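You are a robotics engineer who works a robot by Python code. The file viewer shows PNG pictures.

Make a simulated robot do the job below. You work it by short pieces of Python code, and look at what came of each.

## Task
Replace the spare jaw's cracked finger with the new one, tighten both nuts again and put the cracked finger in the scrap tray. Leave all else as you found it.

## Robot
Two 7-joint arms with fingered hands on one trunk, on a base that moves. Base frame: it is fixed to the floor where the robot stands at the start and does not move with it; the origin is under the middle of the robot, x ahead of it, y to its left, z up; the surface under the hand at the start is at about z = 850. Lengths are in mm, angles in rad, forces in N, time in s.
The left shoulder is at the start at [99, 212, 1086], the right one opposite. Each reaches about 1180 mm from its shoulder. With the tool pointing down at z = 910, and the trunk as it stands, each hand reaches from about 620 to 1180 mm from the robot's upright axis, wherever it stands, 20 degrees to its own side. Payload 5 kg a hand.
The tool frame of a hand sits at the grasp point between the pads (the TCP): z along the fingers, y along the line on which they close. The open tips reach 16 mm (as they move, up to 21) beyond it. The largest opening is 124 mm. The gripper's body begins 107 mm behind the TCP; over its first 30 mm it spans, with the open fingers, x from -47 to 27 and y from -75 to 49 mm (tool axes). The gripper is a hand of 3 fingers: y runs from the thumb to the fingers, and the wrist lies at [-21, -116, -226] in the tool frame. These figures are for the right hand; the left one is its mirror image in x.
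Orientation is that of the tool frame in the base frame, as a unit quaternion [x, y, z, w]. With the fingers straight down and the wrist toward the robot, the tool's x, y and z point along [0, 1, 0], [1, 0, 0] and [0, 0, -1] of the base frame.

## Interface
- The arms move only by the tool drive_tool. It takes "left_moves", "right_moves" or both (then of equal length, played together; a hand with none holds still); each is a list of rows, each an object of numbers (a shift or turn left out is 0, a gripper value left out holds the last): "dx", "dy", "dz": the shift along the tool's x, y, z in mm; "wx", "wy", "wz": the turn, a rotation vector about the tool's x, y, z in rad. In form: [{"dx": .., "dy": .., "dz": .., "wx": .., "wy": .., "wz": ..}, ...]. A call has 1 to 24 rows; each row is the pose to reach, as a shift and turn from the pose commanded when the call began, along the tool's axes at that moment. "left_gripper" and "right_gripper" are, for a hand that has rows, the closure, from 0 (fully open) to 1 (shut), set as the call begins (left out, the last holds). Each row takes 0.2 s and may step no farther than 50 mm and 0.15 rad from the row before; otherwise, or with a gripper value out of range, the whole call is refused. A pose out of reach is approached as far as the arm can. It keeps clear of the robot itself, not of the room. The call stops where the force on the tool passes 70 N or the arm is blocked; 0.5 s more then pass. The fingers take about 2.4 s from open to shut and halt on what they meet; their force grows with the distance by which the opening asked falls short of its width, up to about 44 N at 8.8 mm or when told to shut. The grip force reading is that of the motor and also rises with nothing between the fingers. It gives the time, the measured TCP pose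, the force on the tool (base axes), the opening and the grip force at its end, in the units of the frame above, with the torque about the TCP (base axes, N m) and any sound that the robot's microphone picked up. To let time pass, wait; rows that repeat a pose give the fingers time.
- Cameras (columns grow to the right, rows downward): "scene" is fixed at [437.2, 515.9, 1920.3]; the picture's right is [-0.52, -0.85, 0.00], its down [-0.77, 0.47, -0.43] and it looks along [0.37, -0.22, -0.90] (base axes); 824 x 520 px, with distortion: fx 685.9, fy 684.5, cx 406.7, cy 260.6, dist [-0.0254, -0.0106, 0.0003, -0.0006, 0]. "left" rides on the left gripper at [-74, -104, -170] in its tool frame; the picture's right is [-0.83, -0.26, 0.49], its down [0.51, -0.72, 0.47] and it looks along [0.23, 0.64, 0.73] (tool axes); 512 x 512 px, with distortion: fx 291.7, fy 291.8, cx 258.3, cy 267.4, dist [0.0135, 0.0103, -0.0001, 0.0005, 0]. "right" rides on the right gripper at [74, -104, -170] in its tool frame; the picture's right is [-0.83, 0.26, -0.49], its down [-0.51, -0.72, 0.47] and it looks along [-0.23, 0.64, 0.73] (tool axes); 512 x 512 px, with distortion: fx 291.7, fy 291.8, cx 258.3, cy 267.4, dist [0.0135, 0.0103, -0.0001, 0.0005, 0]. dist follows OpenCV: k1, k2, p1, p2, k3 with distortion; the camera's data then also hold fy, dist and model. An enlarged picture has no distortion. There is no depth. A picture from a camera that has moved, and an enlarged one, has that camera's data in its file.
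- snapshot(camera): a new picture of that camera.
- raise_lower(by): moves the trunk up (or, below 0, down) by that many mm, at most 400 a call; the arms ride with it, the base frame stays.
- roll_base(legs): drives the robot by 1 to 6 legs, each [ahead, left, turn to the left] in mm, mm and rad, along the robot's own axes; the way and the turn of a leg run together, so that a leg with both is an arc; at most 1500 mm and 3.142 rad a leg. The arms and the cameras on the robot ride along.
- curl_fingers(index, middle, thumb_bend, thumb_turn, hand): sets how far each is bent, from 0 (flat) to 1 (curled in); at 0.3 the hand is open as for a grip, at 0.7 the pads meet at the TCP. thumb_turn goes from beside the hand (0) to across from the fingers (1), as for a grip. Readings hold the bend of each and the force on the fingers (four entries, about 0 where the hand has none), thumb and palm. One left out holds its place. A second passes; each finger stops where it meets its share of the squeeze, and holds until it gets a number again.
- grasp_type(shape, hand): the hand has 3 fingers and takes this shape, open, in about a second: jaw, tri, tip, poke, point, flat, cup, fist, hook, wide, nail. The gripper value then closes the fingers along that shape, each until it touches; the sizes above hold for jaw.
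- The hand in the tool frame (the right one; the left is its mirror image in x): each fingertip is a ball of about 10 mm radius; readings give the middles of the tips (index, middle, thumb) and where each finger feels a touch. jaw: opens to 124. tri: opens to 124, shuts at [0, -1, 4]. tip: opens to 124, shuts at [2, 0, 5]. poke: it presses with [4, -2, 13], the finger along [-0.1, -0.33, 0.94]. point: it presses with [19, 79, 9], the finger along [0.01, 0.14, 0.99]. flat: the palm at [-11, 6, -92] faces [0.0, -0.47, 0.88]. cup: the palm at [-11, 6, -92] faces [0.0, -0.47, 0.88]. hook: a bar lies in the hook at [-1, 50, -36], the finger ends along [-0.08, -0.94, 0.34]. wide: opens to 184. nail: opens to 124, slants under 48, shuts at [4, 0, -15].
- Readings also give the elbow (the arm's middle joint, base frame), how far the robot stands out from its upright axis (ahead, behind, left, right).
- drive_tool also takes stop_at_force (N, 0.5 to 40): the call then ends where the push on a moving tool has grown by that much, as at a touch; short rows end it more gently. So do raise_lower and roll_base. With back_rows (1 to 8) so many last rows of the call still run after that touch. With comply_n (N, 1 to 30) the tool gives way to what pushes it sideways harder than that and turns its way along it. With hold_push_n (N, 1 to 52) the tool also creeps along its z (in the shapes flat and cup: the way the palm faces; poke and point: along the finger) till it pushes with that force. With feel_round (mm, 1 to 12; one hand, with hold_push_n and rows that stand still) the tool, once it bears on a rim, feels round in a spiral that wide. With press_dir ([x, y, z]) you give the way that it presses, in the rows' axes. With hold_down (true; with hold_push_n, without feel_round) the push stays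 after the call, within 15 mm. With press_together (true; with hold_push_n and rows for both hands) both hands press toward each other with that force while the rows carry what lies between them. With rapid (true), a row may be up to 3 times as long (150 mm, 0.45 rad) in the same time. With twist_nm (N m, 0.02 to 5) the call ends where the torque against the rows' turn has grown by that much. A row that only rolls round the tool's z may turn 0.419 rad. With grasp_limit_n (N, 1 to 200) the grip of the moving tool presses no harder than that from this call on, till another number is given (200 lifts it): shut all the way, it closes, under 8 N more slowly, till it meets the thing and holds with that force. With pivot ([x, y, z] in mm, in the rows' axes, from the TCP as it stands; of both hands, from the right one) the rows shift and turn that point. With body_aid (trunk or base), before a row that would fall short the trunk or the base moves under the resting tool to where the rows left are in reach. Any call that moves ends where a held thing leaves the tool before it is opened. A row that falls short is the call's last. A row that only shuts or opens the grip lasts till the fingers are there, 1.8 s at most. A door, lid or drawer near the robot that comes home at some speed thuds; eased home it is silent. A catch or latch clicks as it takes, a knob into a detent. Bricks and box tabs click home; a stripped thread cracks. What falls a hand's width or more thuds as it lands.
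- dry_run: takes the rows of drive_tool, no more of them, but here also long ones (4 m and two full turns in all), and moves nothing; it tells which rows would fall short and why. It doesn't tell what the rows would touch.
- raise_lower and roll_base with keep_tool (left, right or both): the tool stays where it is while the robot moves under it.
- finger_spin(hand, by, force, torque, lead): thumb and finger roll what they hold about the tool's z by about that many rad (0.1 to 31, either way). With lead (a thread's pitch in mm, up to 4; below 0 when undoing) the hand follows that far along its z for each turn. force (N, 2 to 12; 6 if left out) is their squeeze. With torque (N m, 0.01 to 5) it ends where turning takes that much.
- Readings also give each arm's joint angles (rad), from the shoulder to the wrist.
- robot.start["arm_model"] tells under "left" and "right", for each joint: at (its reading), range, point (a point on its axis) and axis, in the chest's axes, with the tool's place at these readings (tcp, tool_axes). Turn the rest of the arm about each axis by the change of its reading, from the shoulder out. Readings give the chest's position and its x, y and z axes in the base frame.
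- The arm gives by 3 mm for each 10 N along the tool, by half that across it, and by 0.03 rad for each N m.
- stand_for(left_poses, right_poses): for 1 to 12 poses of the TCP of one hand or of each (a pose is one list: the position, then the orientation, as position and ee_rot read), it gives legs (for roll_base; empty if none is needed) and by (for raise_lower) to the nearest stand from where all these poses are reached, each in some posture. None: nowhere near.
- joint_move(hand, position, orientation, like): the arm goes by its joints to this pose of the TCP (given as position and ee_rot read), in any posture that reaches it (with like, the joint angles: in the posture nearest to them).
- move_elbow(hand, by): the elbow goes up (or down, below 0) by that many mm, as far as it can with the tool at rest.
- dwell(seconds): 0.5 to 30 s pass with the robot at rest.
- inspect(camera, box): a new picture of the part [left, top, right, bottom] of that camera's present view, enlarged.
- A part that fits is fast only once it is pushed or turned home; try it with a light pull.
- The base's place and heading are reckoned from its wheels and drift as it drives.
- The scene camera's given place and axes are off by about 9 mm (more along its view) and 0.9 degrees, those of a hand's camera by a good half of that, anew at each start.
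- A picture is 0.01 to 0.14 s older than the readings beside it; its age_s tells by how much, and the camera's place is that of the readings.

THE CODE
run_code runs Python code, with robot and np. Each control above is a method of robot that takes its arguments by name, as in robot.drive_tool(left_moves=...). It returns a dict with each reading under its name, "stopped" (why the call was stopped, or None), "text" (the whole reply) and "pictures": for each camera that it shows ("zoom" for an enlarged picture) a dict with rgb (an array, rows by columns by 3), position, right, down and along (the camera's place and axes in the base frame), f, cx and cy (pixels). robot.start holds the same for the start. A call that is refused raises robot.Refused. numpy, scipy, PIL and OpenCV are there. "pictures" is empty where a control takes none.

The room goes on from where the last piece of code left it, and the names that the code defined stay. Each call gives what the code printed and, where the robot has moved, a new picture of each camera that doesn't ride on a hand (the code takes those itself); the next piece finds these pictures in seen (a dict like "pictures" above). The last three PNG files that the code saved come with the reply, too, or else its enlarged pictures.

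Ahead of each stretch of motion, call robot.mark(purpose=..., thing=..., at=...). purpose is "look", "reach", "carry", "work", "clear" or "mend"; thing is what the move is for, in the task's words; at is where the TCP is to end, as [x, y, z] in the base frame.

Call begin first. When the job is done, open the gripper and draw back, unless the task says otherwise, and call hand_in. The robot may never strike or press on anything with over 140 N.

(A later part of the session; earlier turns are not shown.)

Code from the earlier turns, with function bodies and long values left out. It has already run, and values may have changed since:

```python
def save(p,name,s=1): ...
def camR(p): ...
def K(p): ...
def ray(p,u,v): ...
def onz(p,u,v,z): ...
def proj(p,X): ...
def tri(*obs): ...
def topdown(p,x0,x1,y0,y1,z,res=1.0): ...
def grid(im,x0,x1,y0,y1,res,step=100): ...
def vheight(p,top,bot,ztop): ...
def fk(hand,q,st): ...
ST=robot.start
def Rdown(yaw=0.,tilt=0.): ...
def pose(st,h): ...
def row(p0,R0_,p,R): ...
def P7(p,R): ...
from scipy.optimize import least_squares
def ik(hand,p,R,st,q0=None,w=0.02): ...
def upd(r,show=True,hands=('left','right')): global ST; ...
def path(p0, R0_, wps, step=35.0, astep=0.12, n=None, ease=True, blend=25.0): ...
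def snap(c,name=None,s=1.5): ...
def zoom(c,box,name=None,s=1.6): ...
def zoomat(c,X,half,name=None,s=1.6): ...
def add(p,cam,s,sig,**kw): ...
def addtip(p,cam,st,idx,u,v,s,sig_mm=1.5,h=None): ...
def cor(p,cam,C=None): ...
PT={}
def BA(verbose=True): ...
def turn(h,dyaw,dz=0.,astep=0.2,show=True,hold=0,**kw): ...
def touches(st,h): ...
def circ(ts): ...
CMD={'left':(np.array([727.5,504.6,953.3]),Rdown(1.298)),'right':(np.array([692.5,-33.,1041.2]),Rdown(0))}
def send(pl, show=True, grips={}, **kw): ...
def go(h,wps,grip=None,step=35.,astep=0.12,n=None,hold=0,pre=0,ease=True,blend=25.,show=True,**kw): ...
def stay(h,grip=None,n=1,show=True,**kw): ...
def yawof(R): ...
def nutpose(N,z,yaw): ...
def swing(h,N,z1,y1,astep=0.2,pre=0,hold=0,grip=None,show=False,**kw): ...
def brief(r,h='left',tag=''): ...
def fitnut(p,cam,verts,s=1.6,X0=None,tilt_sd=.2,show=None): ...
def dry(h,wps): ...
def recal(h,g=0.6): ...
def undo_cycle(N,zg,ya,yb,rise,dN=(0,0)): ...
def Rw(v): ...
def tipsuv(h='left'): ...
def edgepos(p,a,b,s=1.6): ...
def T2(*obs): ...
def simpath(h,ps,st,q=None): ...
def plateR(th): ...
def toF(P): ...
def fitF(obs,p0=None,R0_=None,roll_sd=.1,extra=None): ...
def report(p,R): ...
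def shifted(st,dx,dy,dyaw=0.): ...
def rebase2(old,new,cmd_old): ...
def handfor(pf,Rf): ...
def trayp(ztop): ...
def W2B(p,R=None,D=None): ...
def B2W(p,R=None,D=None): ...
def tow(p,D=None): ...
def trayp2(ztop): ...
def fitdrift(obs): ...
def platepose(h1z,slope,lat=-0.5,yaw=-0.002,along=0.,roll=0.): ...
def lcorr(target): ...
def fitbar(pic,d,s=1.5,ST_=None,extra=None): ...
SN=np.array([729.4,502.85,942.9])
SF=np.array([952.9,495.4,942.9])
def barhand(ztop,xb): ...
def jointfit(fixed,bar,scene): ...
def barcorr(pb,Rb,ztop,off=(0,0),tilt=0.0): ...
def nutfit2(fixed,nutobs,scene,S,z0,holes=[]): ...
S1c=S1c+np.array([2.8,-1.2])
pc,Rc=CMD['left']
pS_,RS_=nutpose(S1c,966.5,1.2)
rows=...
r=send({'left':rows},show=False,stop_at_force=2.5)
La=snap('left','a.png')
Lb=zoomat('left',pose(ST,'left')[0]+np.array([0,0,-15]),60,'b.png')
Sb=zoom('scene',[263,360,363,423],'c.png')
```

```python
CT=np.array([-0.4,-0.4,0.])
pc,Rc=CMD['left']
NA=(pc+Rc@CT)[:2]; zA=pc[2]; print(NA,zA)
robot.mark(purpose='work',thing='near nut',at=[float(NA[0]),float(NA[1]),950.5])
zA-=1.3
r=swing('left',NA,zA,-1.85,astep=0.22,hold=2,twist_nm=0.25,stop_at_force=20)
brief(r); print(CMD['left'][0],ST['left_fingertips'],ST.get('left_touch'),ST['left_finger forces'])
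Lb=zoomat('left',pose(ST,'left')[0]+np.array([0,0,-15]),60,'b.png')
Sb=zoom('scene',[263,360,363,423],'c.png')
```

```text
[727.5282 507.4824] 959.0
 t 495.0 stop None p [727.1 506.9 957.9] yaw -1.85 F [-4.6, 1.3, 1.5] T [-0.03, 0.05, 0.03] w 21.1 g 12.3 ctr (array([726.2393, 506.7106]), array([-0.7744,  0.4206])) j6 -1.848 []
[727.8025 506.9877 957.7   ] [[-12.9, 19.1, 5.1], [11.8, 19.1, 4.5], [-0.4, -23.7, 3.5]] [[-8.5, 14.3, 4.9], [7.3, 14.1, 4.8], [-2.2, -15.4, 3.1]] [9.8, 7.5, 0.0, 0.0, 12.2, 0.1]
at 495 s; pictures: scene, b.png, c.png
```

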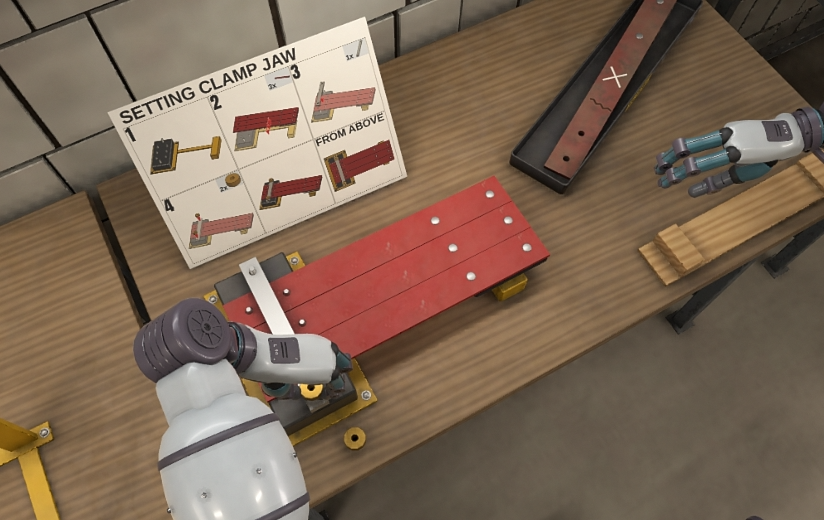

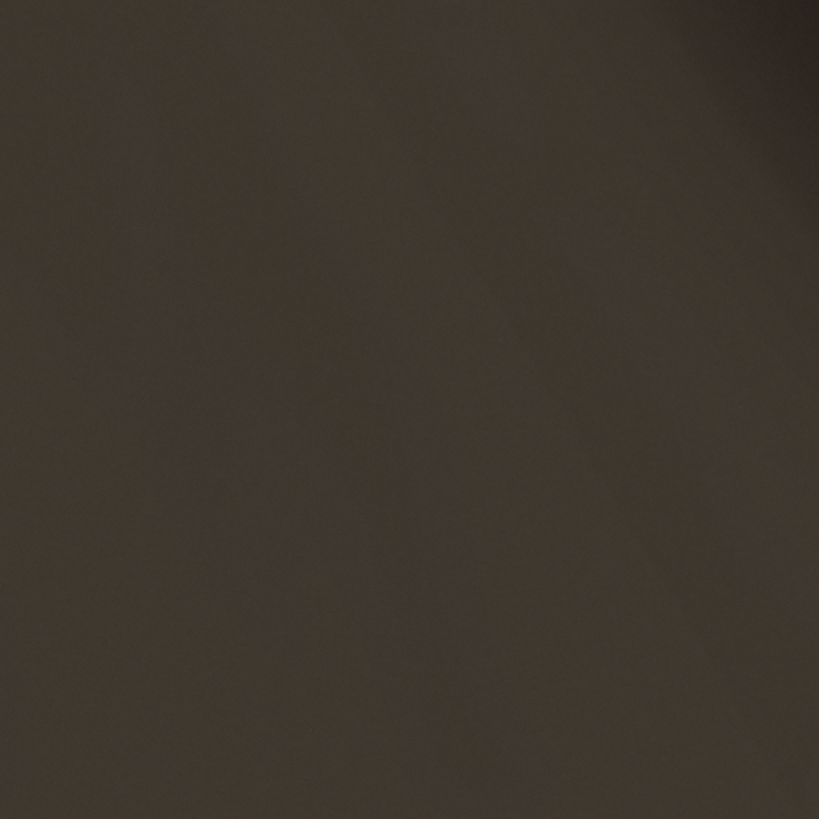

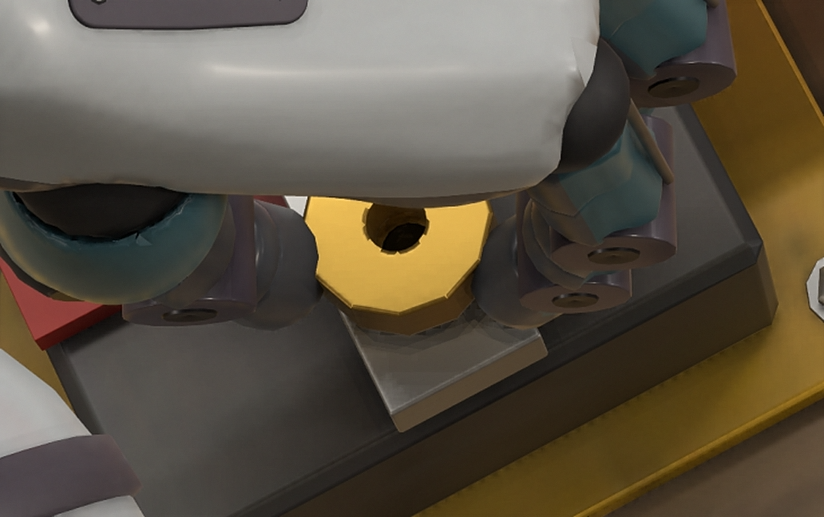

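```python
def nutscene(Sb,V,S,z0):
    q=cor(Sb,'scene'); V=np.array(V,float)
    def model(x):
        a=x[2]+np.arange(12)*np.pi/6
        return np.c_[x[0]+x[3]*np.cos(a),x[1]+x[3]*np.sin(a),0*a+z0]
    def res(x):
        uv=proj(q,model(x)); j=np.linalg.norm(V[:,None]-uv[None],axis=2).argmin(1)
        return np.r_[(uv[j]-V).ravel(),(x[3]-16.4)/0.3]
    b=min((least_squares(res,np.r_[S[:2],a,16.4]) for a in (0,0.17,0.35)),key=lambda s:s.cost); x=b.x
    cp=np.array(q['position']); d=np.r_[x[:2],z0]-cp; d/=d[2]
    dz=np.dot(S[:2]-x[:2],d[:2])/np.dot(d[:2],d[:2])
    print('centre',x[:2],'phase',round(x[2]%(np.pi/6),3),'r',round(x[3],2),'z if coaxial',round(z0+dz,2),'side',(x[:2]+d[:2]*dz-S[:2]).round(2),'rms',round(np.sqrt(2*b.cost/len(V)),2))
    return z0+dz
nutscene(Sb,[(352,306),(400,314),(446,297),(479,261),(490,214),(318,271),(305,226)],SN,960)
robot.mark(purpose='work',thing='near nut',at=[float(NA[0]),float(NA[1]),zA+2])
NA=NA+np.array([-0.6,0.2])
r=send({'left':[nutpose(NA,zA+z,-1.85) for z in (1.2,2.2,2.2,2.2)]},show=False)
brief(r); print(CMD['left'][0],ST['left_fingertips'],ST.get('left_touch'),ST['left_finger forces'])
Sb=zoom('scene',[263,360,363,423],'c.png')
```

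```text
centre [729.182 503.024] phase 0.058 r 16.4 z if coaxial 959.25 side [0.01 0.16] rms 1.42
 t 495.9 stop None p [727.  507.  958.2] yaw -1.85 F [-4.5, 1.0, -2.3] T [-0.05, 0.05, 0.04] w 21.1 g 11.6 ctr (array([727.5925, 506.5227]), array([0.7022, 0.2929])) j6 -1.852 []
[727.2025 507.1877 959.9   ] [[-12.9, 19.1, 5.1], [11.8, 19.1, 4.5], [-1.7, -24.6, 2.6]] [[-7.5, 13.6, 4.6], [7.0, 14.6, 5.6], [-0.4, -15.3, 4.5]] [9.4, 7.8, 0.0, 0.1, 12.0, 0.0]
at 496 s; pictures: scene, c.png
```

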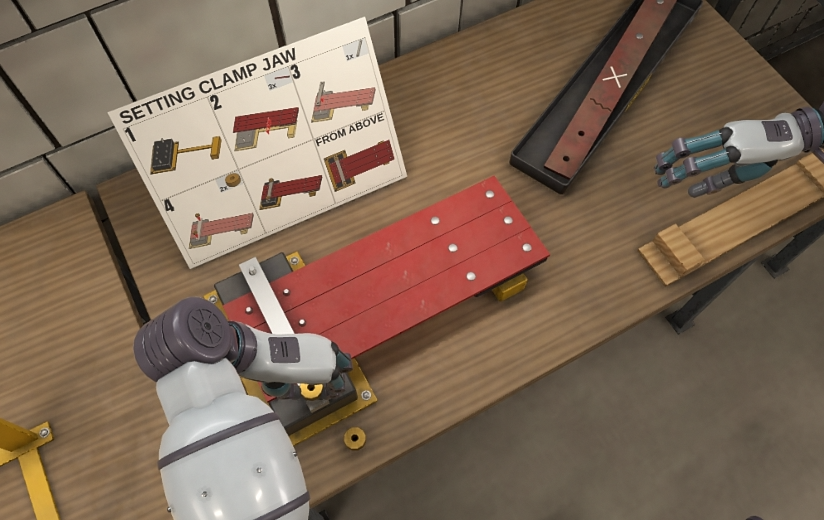

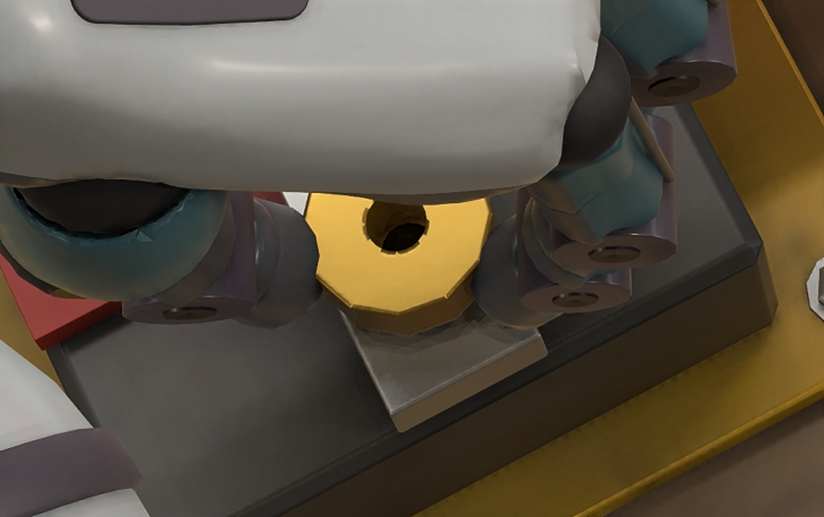

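```python
CT=np.array([0.3,-0.4,0.])
NA=np.array([726.85,507.75])
def do_cycle(N,zg,ya,yb,tw=0.25,gl=12,astep=0.22,tag=''):
    r=swing('left',N,zg,ya,astep=0.28,pre=2,grip=0.62,stop_at_force=15)
    if r['stopped']: brief(r,tag='back'); return r,zg,False
    r=stay('left',grip=1.0,show=False,grasp_limit_n=gl)
    f0=ST['left_ft_force']
    z1=zg-abs(ya-yb)/(2*np.pi)*1.5
    r=swing('left',N,z1,yb,astep=astep,hold=2,twist_nm=tw,stop_at_force=25)
    print('grip F',f0,end=' '); brief(r,tag=tag)
    return r,z1,not r['stopped']
print(dry('left',[nutpose(NA,zA,y) for y in np.linspace(-1.85,1.29,12)]))
robot.mark(purpose='work',thing='near nut',at=[float(NA[0]),float(NA[1]),950.5])
zA=957.7; NSA=1
for i in range(2):
    r,zA,ok=do_cycle(NA,zA,1.29,-1.85,tag=str(NSA+1))
    if not ok: break
    NSA+=1
print(zA,ST['left_finger forces'])
Sb=zoom('scene',[263,360,363,423],'c.png')
```

```text
every row is in reach
left fingertips at the last pose, as now bent (base frame): [[745.0, 523.0, 952.0], [721.0, 529.0, 952.0], [721.0, 485.0, 954.0]]
grip F [0.8, -1.0, -0.2] 2 t 506.9 stop None p [725.4 507.2 957.1] yaw -1.85 F [-3.2, 3.2, 1.8] T [0.0, 0.05, 0.03] w 20.9 g 12.2 ctr (array([723.4359, 507.7562]), array([-2.0413,  0.0022])) j6 -1.843 []
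grip F [-0.6, -0.5, 0.7] 3 t 517.7 stop None p [726.2 508.2 955.3] yaw -1.85 F [-2.1, -0.3, 0.7] T [-0.01, -0.02, 0.02] w 23.3 g 11.9 ctr (array([727.7182, 507.6991]), array([1.5971, 0.0702])) j6 -1.838 []
956.2007604360745 [6.9, 8.8, 0.0, 0.1, 11.5, 0.0]
at 518 s; pictures: scene, c.png
```

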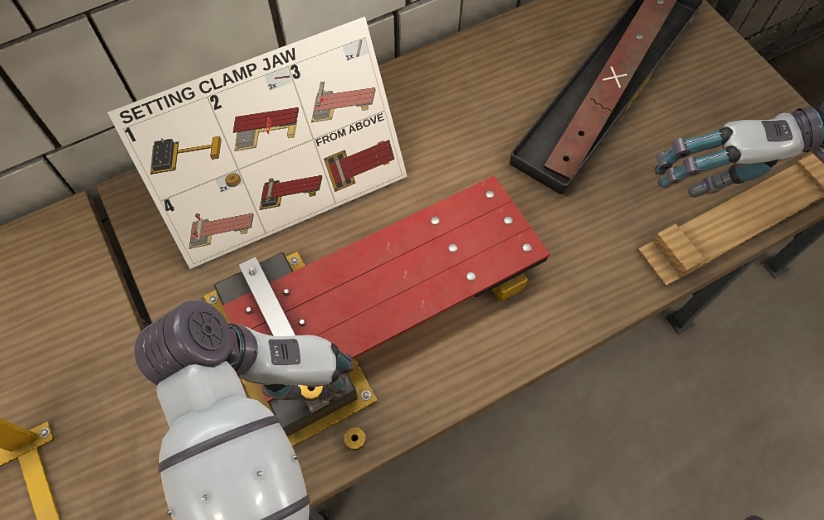

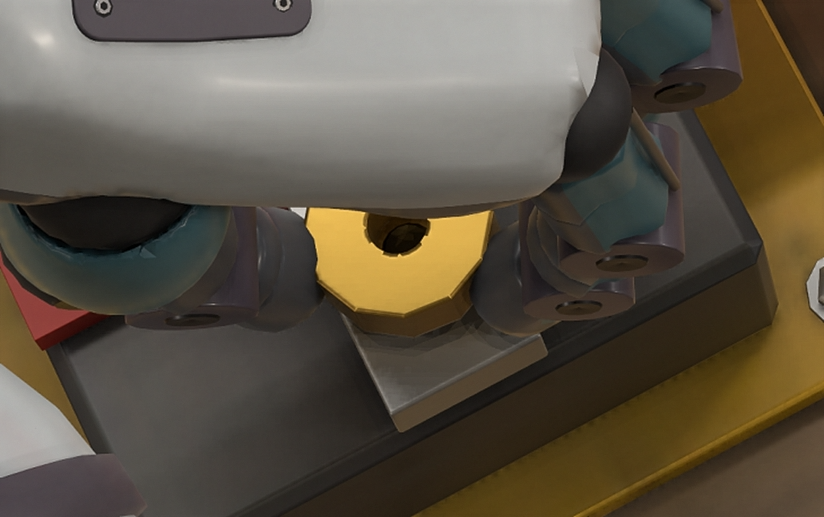

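```python
nutscene(Sb,[(356,310),(405,316),(450,298),(481,260),(320,276),(305,231)],SN,958)
robot.mark(purpose='work',thing='near nut',at=[float(NA[0]),float(NA[1]),950.5])
for i in range(6):
    r,zA,ok=do_cycle(NA,zA,1.29,-1.85,tag=str(NSA+1))
    if not ok: break
    NSA+=1
print(zA,ST['left_finger forces'])
Sb=zoom('scene',[263,360,363,423],'c.png')
```

```text
centre [729.3645 502.9694] phase 0.091 r 16.55 z if coaxial 957.86 side [0.01 0.12] rms 1.69
grip F [0.1, 0.5, 0.5] 4 t 527.5 stop None p [726.9 507.2 955.6] yaw -1.85 F [-3.5, -0.9, -0.6] T [-0.05, 0.01, 0.06] w 24.3 g 11.8 ctr (array([727.566 , 506.3842]), array([0.8661, 0.5992])) j6 -1.834 []
grip F [0.5, 1.8, -0.1] 5 t 538.1 stop None p [724.1 507.8 955.6] yaw -1.84 F [-4.1, 0.9, -0.9] T [-0.01, -0.01, 0.01] w 22.1 g 11.9 ctr (array([727.6604, 507.2963]), array([ 3.5645, -0.4741])) j6 -1.834 []
grip F [0.4, 1.8, -0.4] 6 t 548.5 stop None p [725.5 507.9 954.9] yaw -1.85 F [-7.2, 0.1, -0.2] T [-0.05, 0.03, 0.01] w 24.1 g 11.7 ctr (array([726.8835, 507.7355]), array([ 1.3763, -0.217 ])) j6 -1.829 []
grip F [0.4, -2.1, -0.1] 7 t 559.4 stop None p [724.6 508.9 953.3] yaw -1.85 F [-4.1, 0.6, 0.5] T [-0.07, -0.01, 0.02] w 22.8 g 11.7 ctr (array([726.6893, 508.142 ]), array([2.2166, 0.1627])) j6 -1.829 []
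grip F [0.6, 0.5, -0.5] 8 t 570.4 stop None p [724.5 508.7 951.3] yaw -1.85 F [-6.3, 1.8, 0.1] T [-0.01, 0.08, 0.02] w 23.8 g 12.2 ctr (array([726.8272, 507.9066]), array([2.4557, 0.1219])) j6 -1.826 []
grip F [0.4, 0.9, -0.1] 9 t 580.9 stop None p [725.9 507.9 952. ] yaw -1.85 F [-5.4, 0.3, 0.0] T [-0.03, 0.0, 0.07] w 23.0 g 11.9 ctr (array([727.1619, 507.9351]), array([ 1.2035, -0.3812])) j6 -1.824 []
951.7030417442977 [8.4, 4.6, 0.0, 0.0, 11.0, 0.1]
at 581 s; pictures: scene, c.png
```

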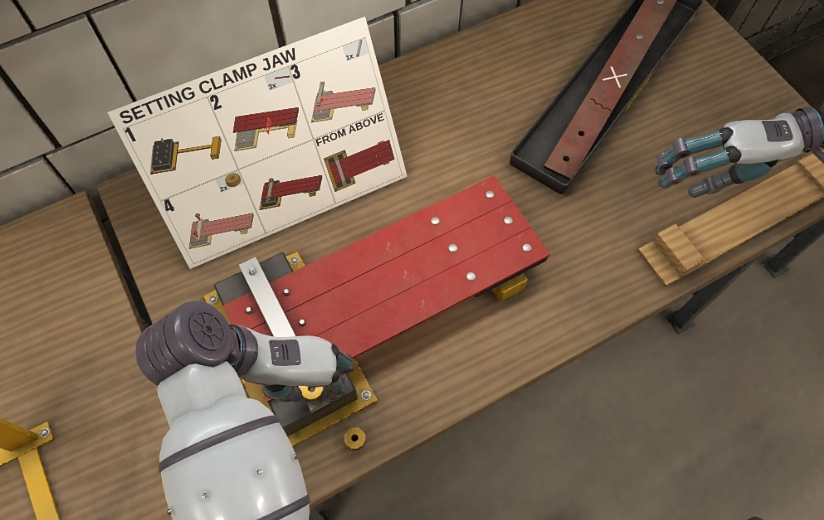

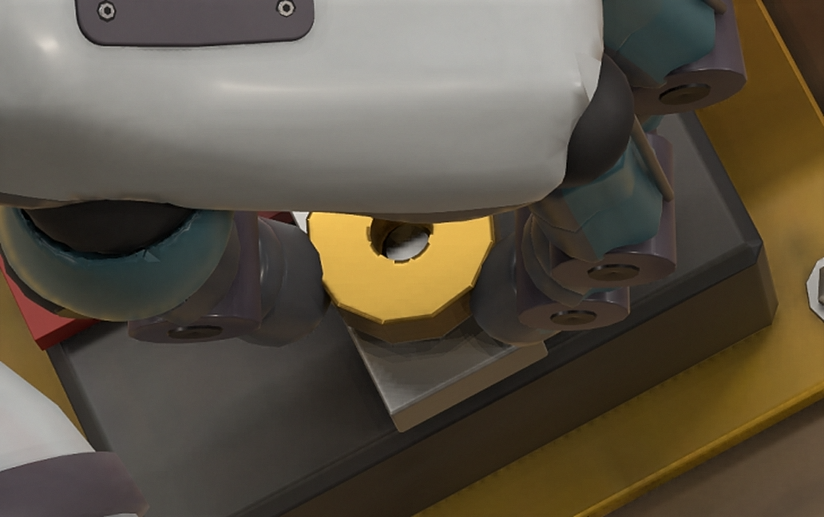

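```python
nutscene(Sb,[(339,307),(385,323),(434,316),(474,286),(493,242),(310,269),(308,223)],SN,954)
CT=np.array([0.8,-0.4,0.]); NA=NA+np.array([-0.45,0.15])
robot.mark(purpose='work',thing='near nut',at=[float(NA[0]),float(NA[1]),950.5])
for i in range(3):
    r,zA,ok=do_cycle(NA,zA,1.29,-1.85,tag=str(NSA+1),tw=0.2)
    if not ok: break
    NSA+=1
print(zA,ST['left_finger forces'],CMD['left'][0],yawof(CMD['left'][1]))
Sb=zoom('scene',[263,360,363,423],'c.png')
```

```text
centre [729.1209 503.4898] phase 0.407 r 16.65 z if coaxial 952.95 side [0.04 0.62] rms 1.16
grip F [0.8, 1.6, 0.9] 10 t 591.0 stop None p [723.4 508.2 951.2] yaw -1.85 F [-5.1, -0.8, 0.2] T [-0.06, 0.02, 0.06] w 21.1 g 12.1 ctr (array([725.5684, 507.4124]), array([2.3007, 0.1698])) j6 -1.824 []
grip F [0.4, 0.6, 0.6] 11 t 602.0 stop None p [723.8 507.2 950.6] yaw -1.85 F [-2.9, 1.7, 2.2] T [0.05, -0.03, 0.15] w 20.7 g 12.1 ctr (array([726.154 , 507.4551]), array([ 2.1945, -0.8891])) j6 -1.824 []
grip F [0.4, -0.1, -1.0] 12 t 610.7 stop stopped in row 6 (left hand): the torque grew by the amount asked; the commanded pose is now the measured one p [727.1 509.5 950.2] yaw 0.45 F [-1.8, -0.9, -0.1] T [-0.02, 0.0, 0.25] w 18.7 g 11.7 ctr (array([727.0561, 509.1665]), array([-0.2806, -0.1856])) j6 -1.377 []
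949.4541823984093 [7.9, 10.3, 0.0, 0.0, 13.5, 0.1] [727.1 509.5 950.2] 0.45359769610777173
at 611 s; pictures: scene, c.png
```

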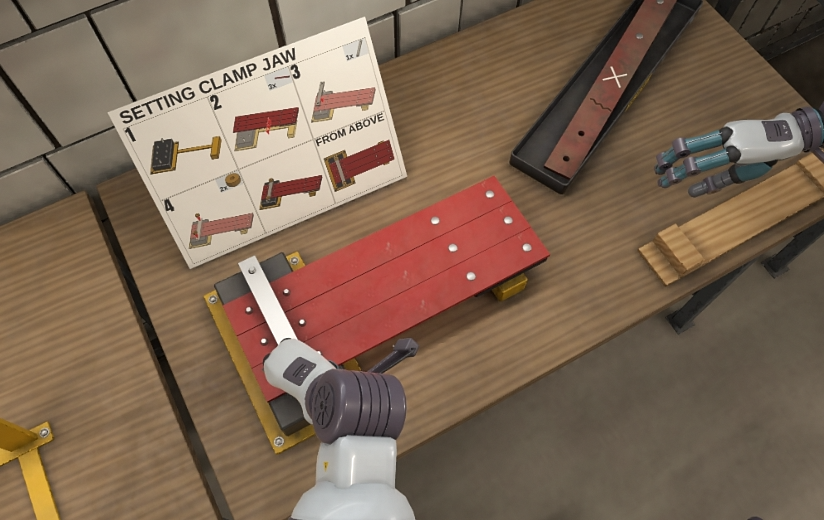

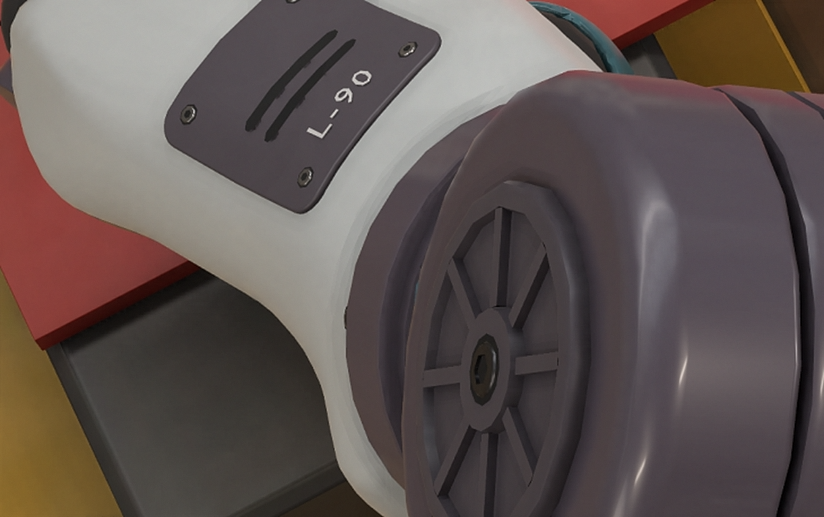

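```python
Sb=zoom('scene',[215,235,315,298],'c.png')
La=snap('left','a.png')
Lb=zoomat('left',pose(ST,'left')[0]+np.array([0,0,-15]),60,'b.png')
```

```text
at 611 s; pictures: c.png, a.png, b.png
```

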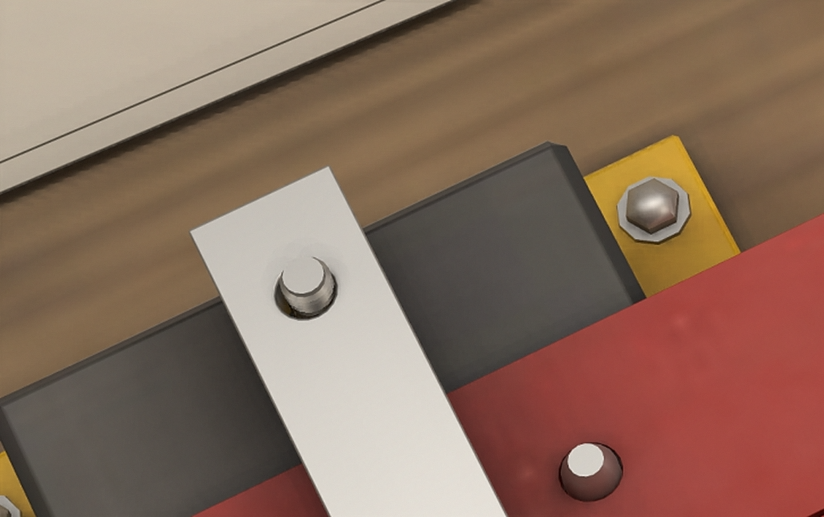

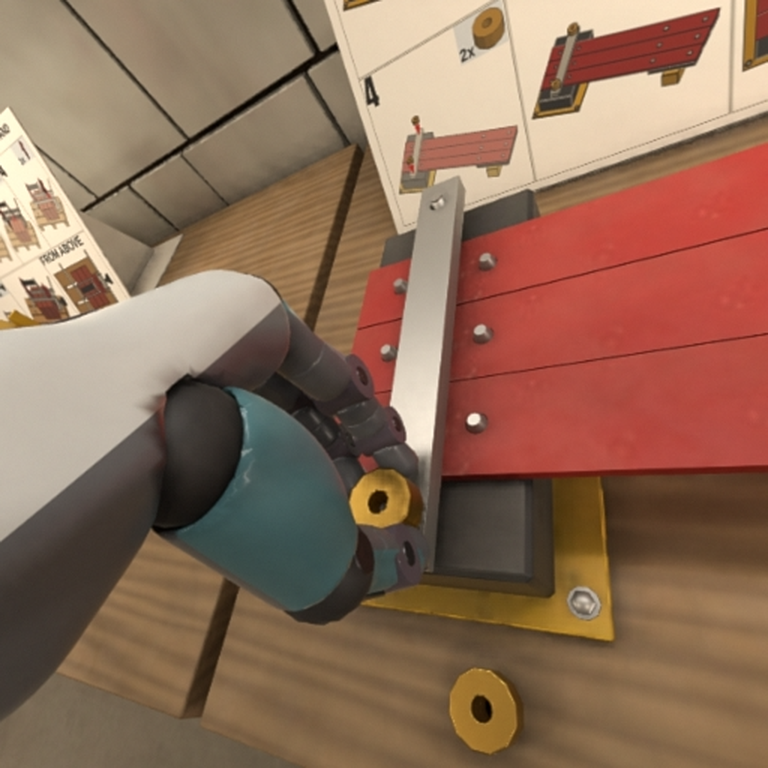

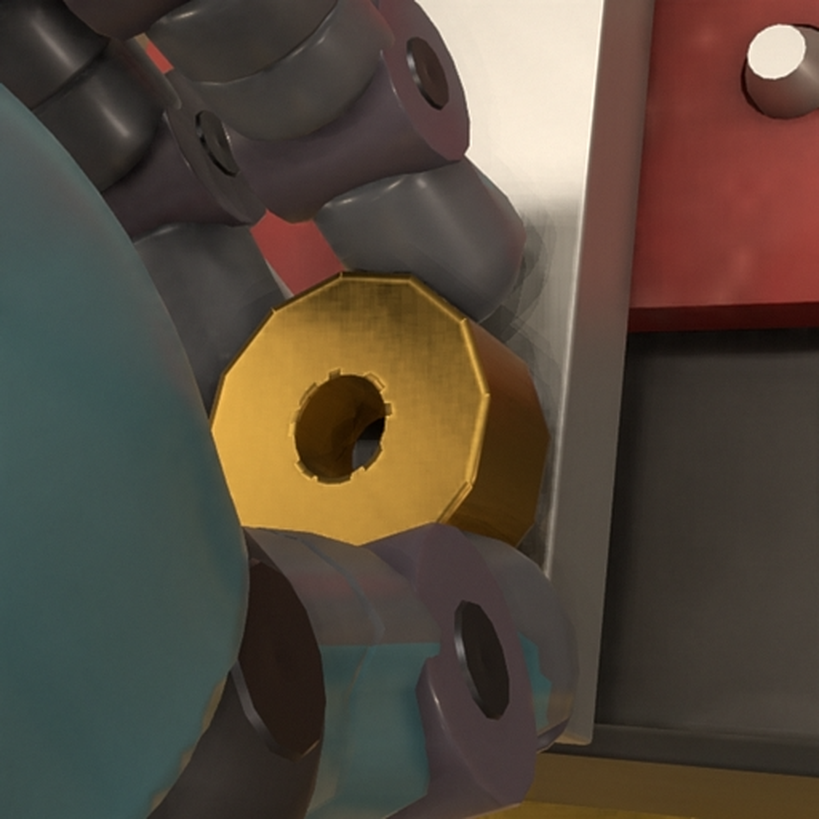

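```python
Lc=zoom('left',[250,100,350,200],'a.png')
D5=fitdrift([(La,'left',1.5,{'pC2':(474,419),'pB2':(481,330),'pA2':(486,258),'pB1':(386,350),'pA1':(399,283),'boltNR':(583,602)})])
for nm,a,b in [('FL',(191,232),(422,190)),('FR',(329,167),(458,176))]:
    print(nm,T2((Sb,'scene',1,*a),(tow(La,D5),'left',1.5,*b)),PT['bar'+nm])
q=cor(Sb,'scene'); print(proj(q,PT['barFL']),proj(q,PT['barFR']))
```

```text
drift [-2.0036  6.2096 -0.4726  4.2413] res [ 0.1  0.3 -0.3  0.2 -0.4 -0.3  0.4 -0.4  0.  -0.2  0.1  0.2 -0.3]
FL (array([974.393 , 510.5394, 939.1323]), [0.3, 0.3]) [975.7389 509.7593 931.656 ]
FR (array([973.6283, 481.5661, 938.6764]), [0.5, 0.5]) [974.6245 480.6687 931.5954]
[[199.584  241.9099]] [[336.828  178.3081]]
at 611 s; pictures: a.png
```

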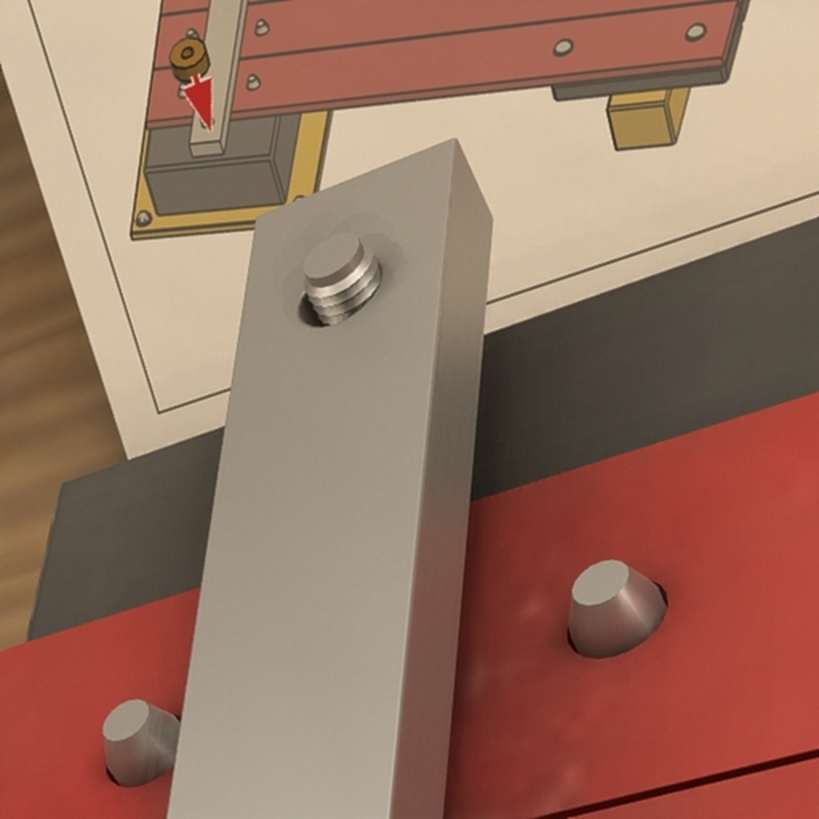

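```python
pc,Rc=CMD['left']; NA=(pc+Rc@CT)[:2]; zA=pc[2]
robot.mark(purpose='mend',thing='near nut',at=[float(NA[0]),float(NA[1]),zA+0.3])
zA+=0.2
r=swing('left',NA,zA,1.3,astep=0.18,hold=1,stop_at_force=25)
brief(r)
Sb=zoom('scene',[215,235,315,298],'c.png')
Lb=zoomat('left',pose(ST,'left')[0]+np.array([0,0,-15]),60,'b.png')
Lc=zoomat('left',W2B(SF,np.eye(3))[0]+np.array([-30,0,-10]),50,'a.png')
```

```text
t 612.4 stop None p [728.2 508.6 948.8] yaw 1.30 F [4.0, -5.4, -1.6] T [-0.02, 0.0, -0.15] w 19.8 g 12.2 ctr (array([727.2973, 507.5973]), array([ 0.5992, -1.2088])) j6 -1.958 []
at 612 s; pictures: scene, c.png, b.png, a.png
```

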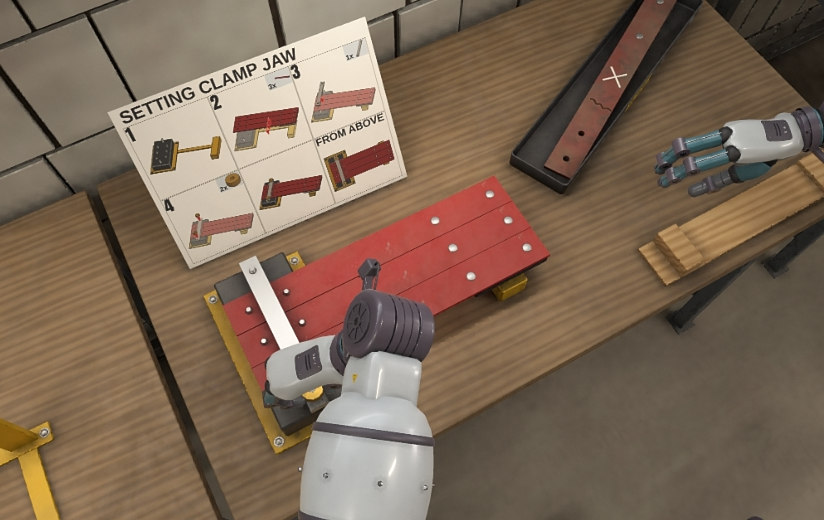

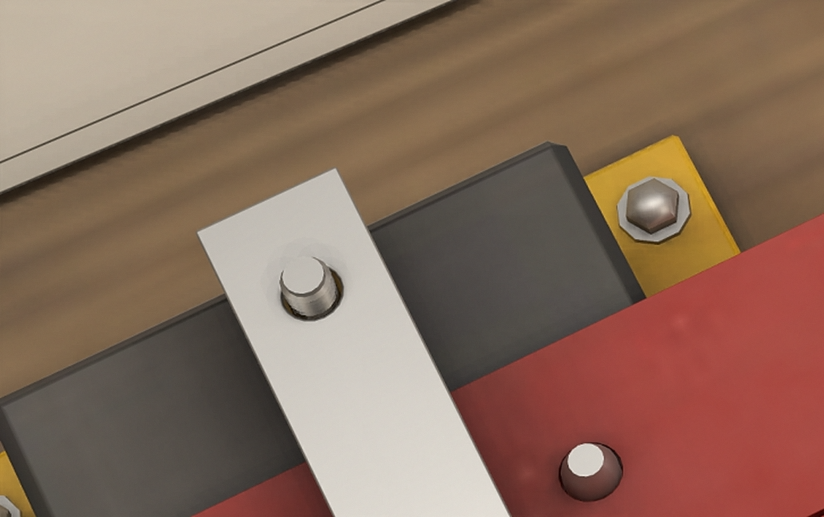

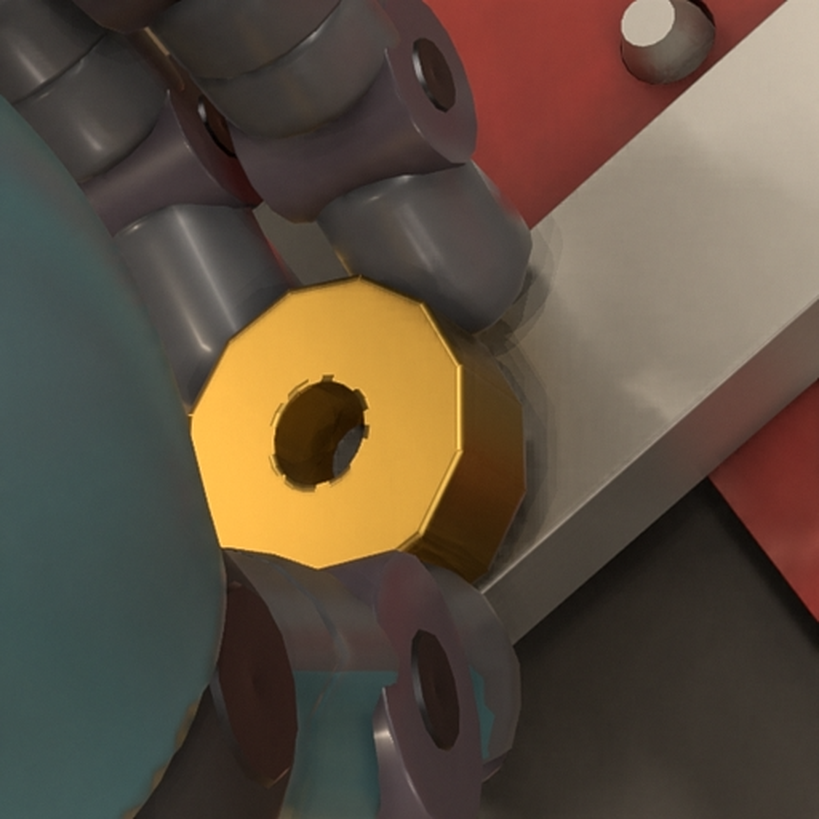

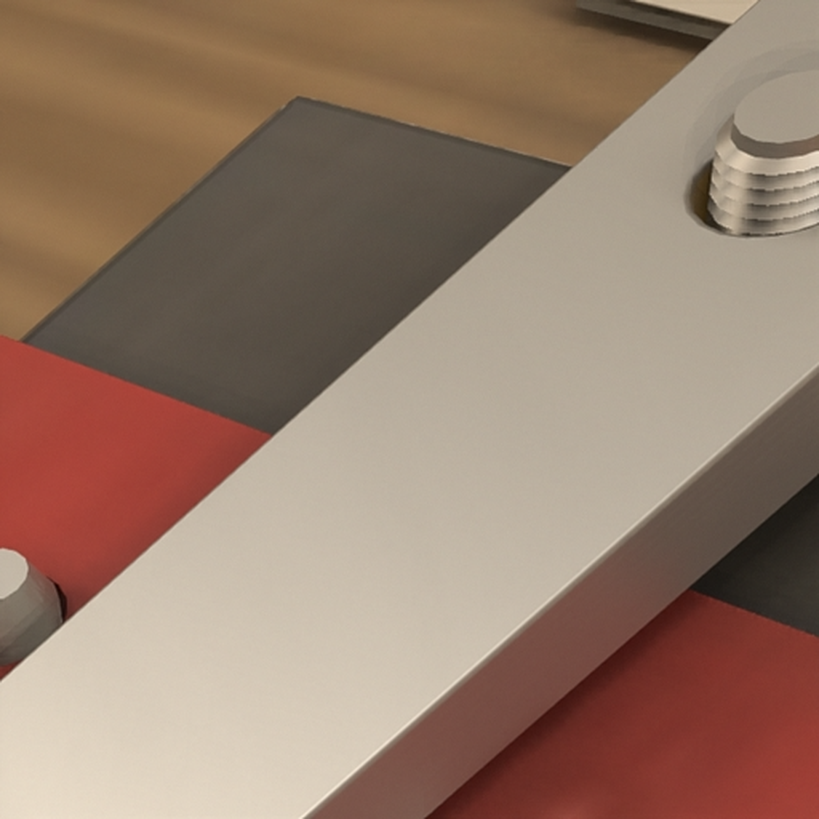

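```python
NA=NA+np.array([0.6,-1.0]); zA+=0.6
robot.mark(purpose='mend',thing='near nut',at=[float(NA[0]),float(NA[1]),zA+0.6])
r=swing('left',NA,zA,-1.45,astep=0.28,pre=2,grip=0.62,stop_at_force=15); brief(r,tag='back')
assert not r['stopped']
r=stay('left',grip=1.0,show=False,grasp_limit_n=12); brief(r,tag='grip')
zA+=0.6
r=swing('left',NA,zA,1.2,astep=0.22,hold=2,stop_at_force=25); brief(r,tag='undo')
Sb=zoom('scene',[215,235,315,298],'c.png')
Lb=zoomat('left',pose(ST,'left')[0]+np.array([0,0,-15]),60,'b.png')
Lc=zoomat('left',W2B(SF,np.eye(3))[0]+np.array([-20,0,-10]),60,'a.png')
```

```text
back t 617.8 stop None p [726.2 507.6 950.8] yaw -1.45 F [0.7, 0.1, 0.2] T [-0.03, -0.02, 0.0] w 47.4 g 0.1 ctr None j6 -1.587 []
grip t 619.3 stop None p [726.3 507.9 950.5] yaw -1.45 F [0.7, 0.6, 0.2] T [-0.05, -0.05, -0.01] w 24.4 g 8.3 ctr (array([728.3758, 508.6731]), array([ 2.1524, -0.5231])) j6 -1.588 []
undo t 622.6 stop None p [726.1 508.2 952.1] yaw 1.19 F [-5.7, 0.5, 0.6] T [0.0, 0.0, -0.04] w 22.6 g 11.9 ctr (array([726.6574, 508.4843]), array([-0.4139,  0.4693])) j6 -1.894 []
at 623 s; pictures: scene, c.png, b.png, a.png
```

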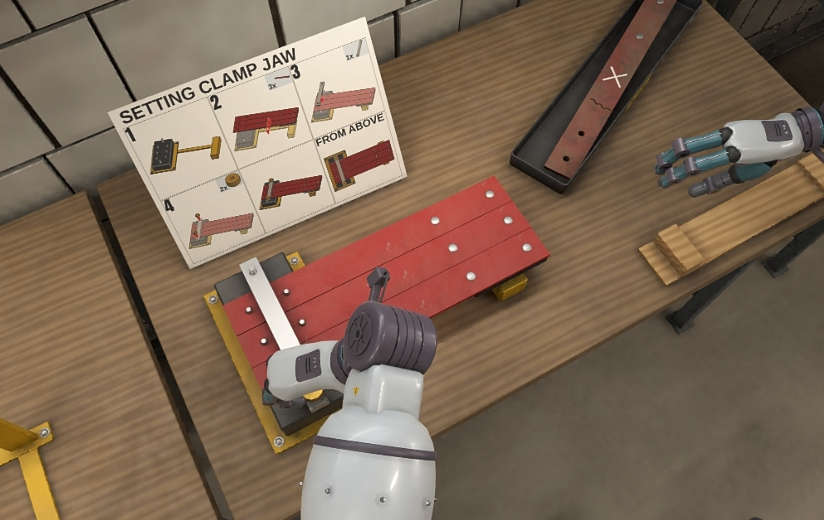

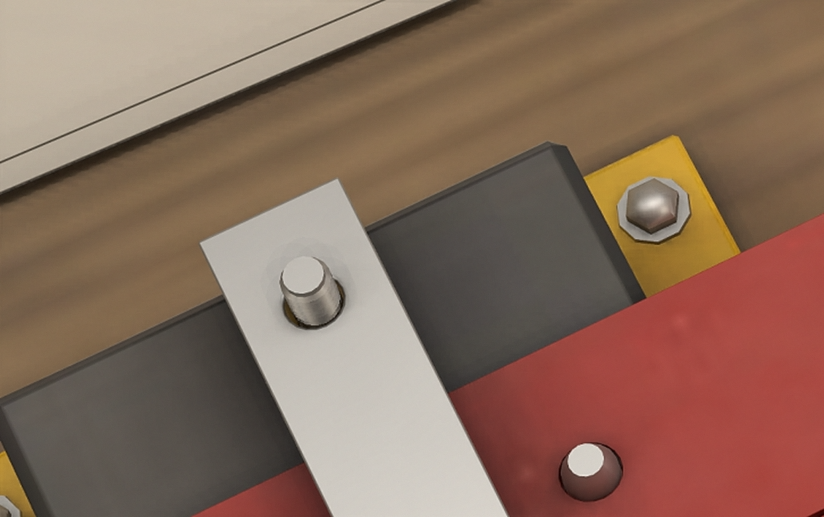

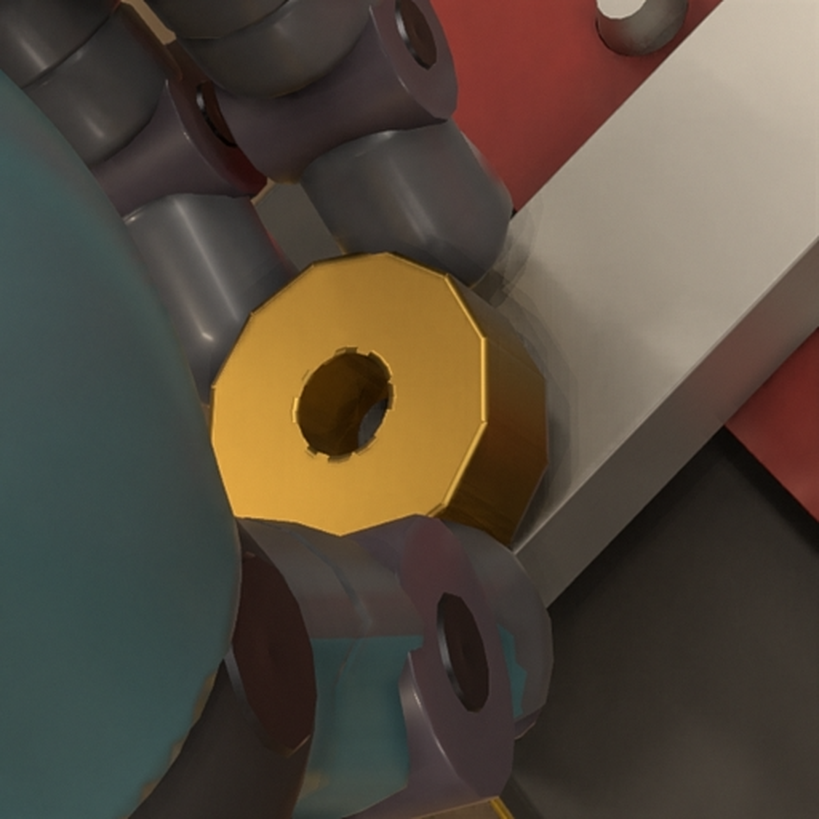

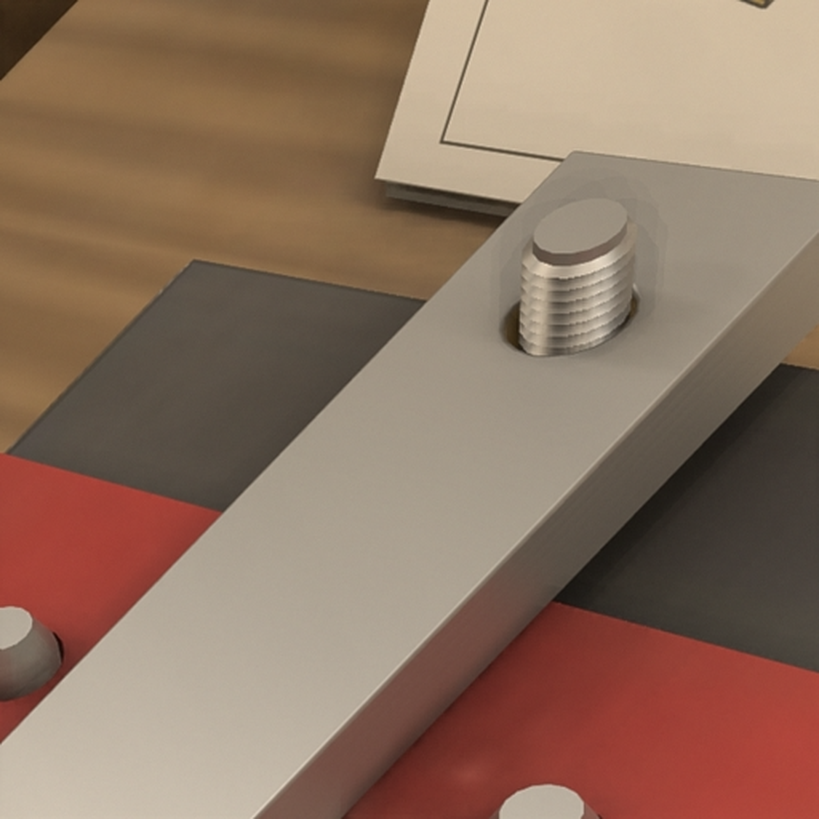

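```python
pc,Rc=CMD['left']
NA_end=NA.copy()
robot.mark(purpose='reach',thing='far nut',at=[648.8,485.3,908.0])
N2=np.array([648.8,485.25])
CT=np.array([0.0,-0.5,0.])
pN,RN_=nutpose(N2,908,1.1)
wps=[(pc+np.array([0,0,34]),Rc),(np.array([N2[0]+14,N2[1]+4,980]),Rdown(1.13)),(np.array([pN[0],pN[1],940]),RN_),(pN,RN_)]
r=go('left',wps,grip=0.58,step=28,pre=2,show=False)
brief(r); print(CMD['left'][0],ST['left_fingertips'])
La=snap('left','a.png')
Lb=zoomat('left',np.array([N2[0],N2[1],872.5]),60,'b.png')
```

```text
t 626.9 stop None p [647.9 486.8 906.3] yaw 1.10 F [0.0, 1.0, -0.4] T [0.0, -0.01, 0.02] w 51.4 g 0.0 ctr None j6 -1.829 []
[649.0268 485.6956 908.    ] [[-12.6, 36.3, 4.9], [13.0, 36.1, 4.7], [0.4, -38.2, 4.2]]
at 627 s; pictures: scene, a.png, b.png
```

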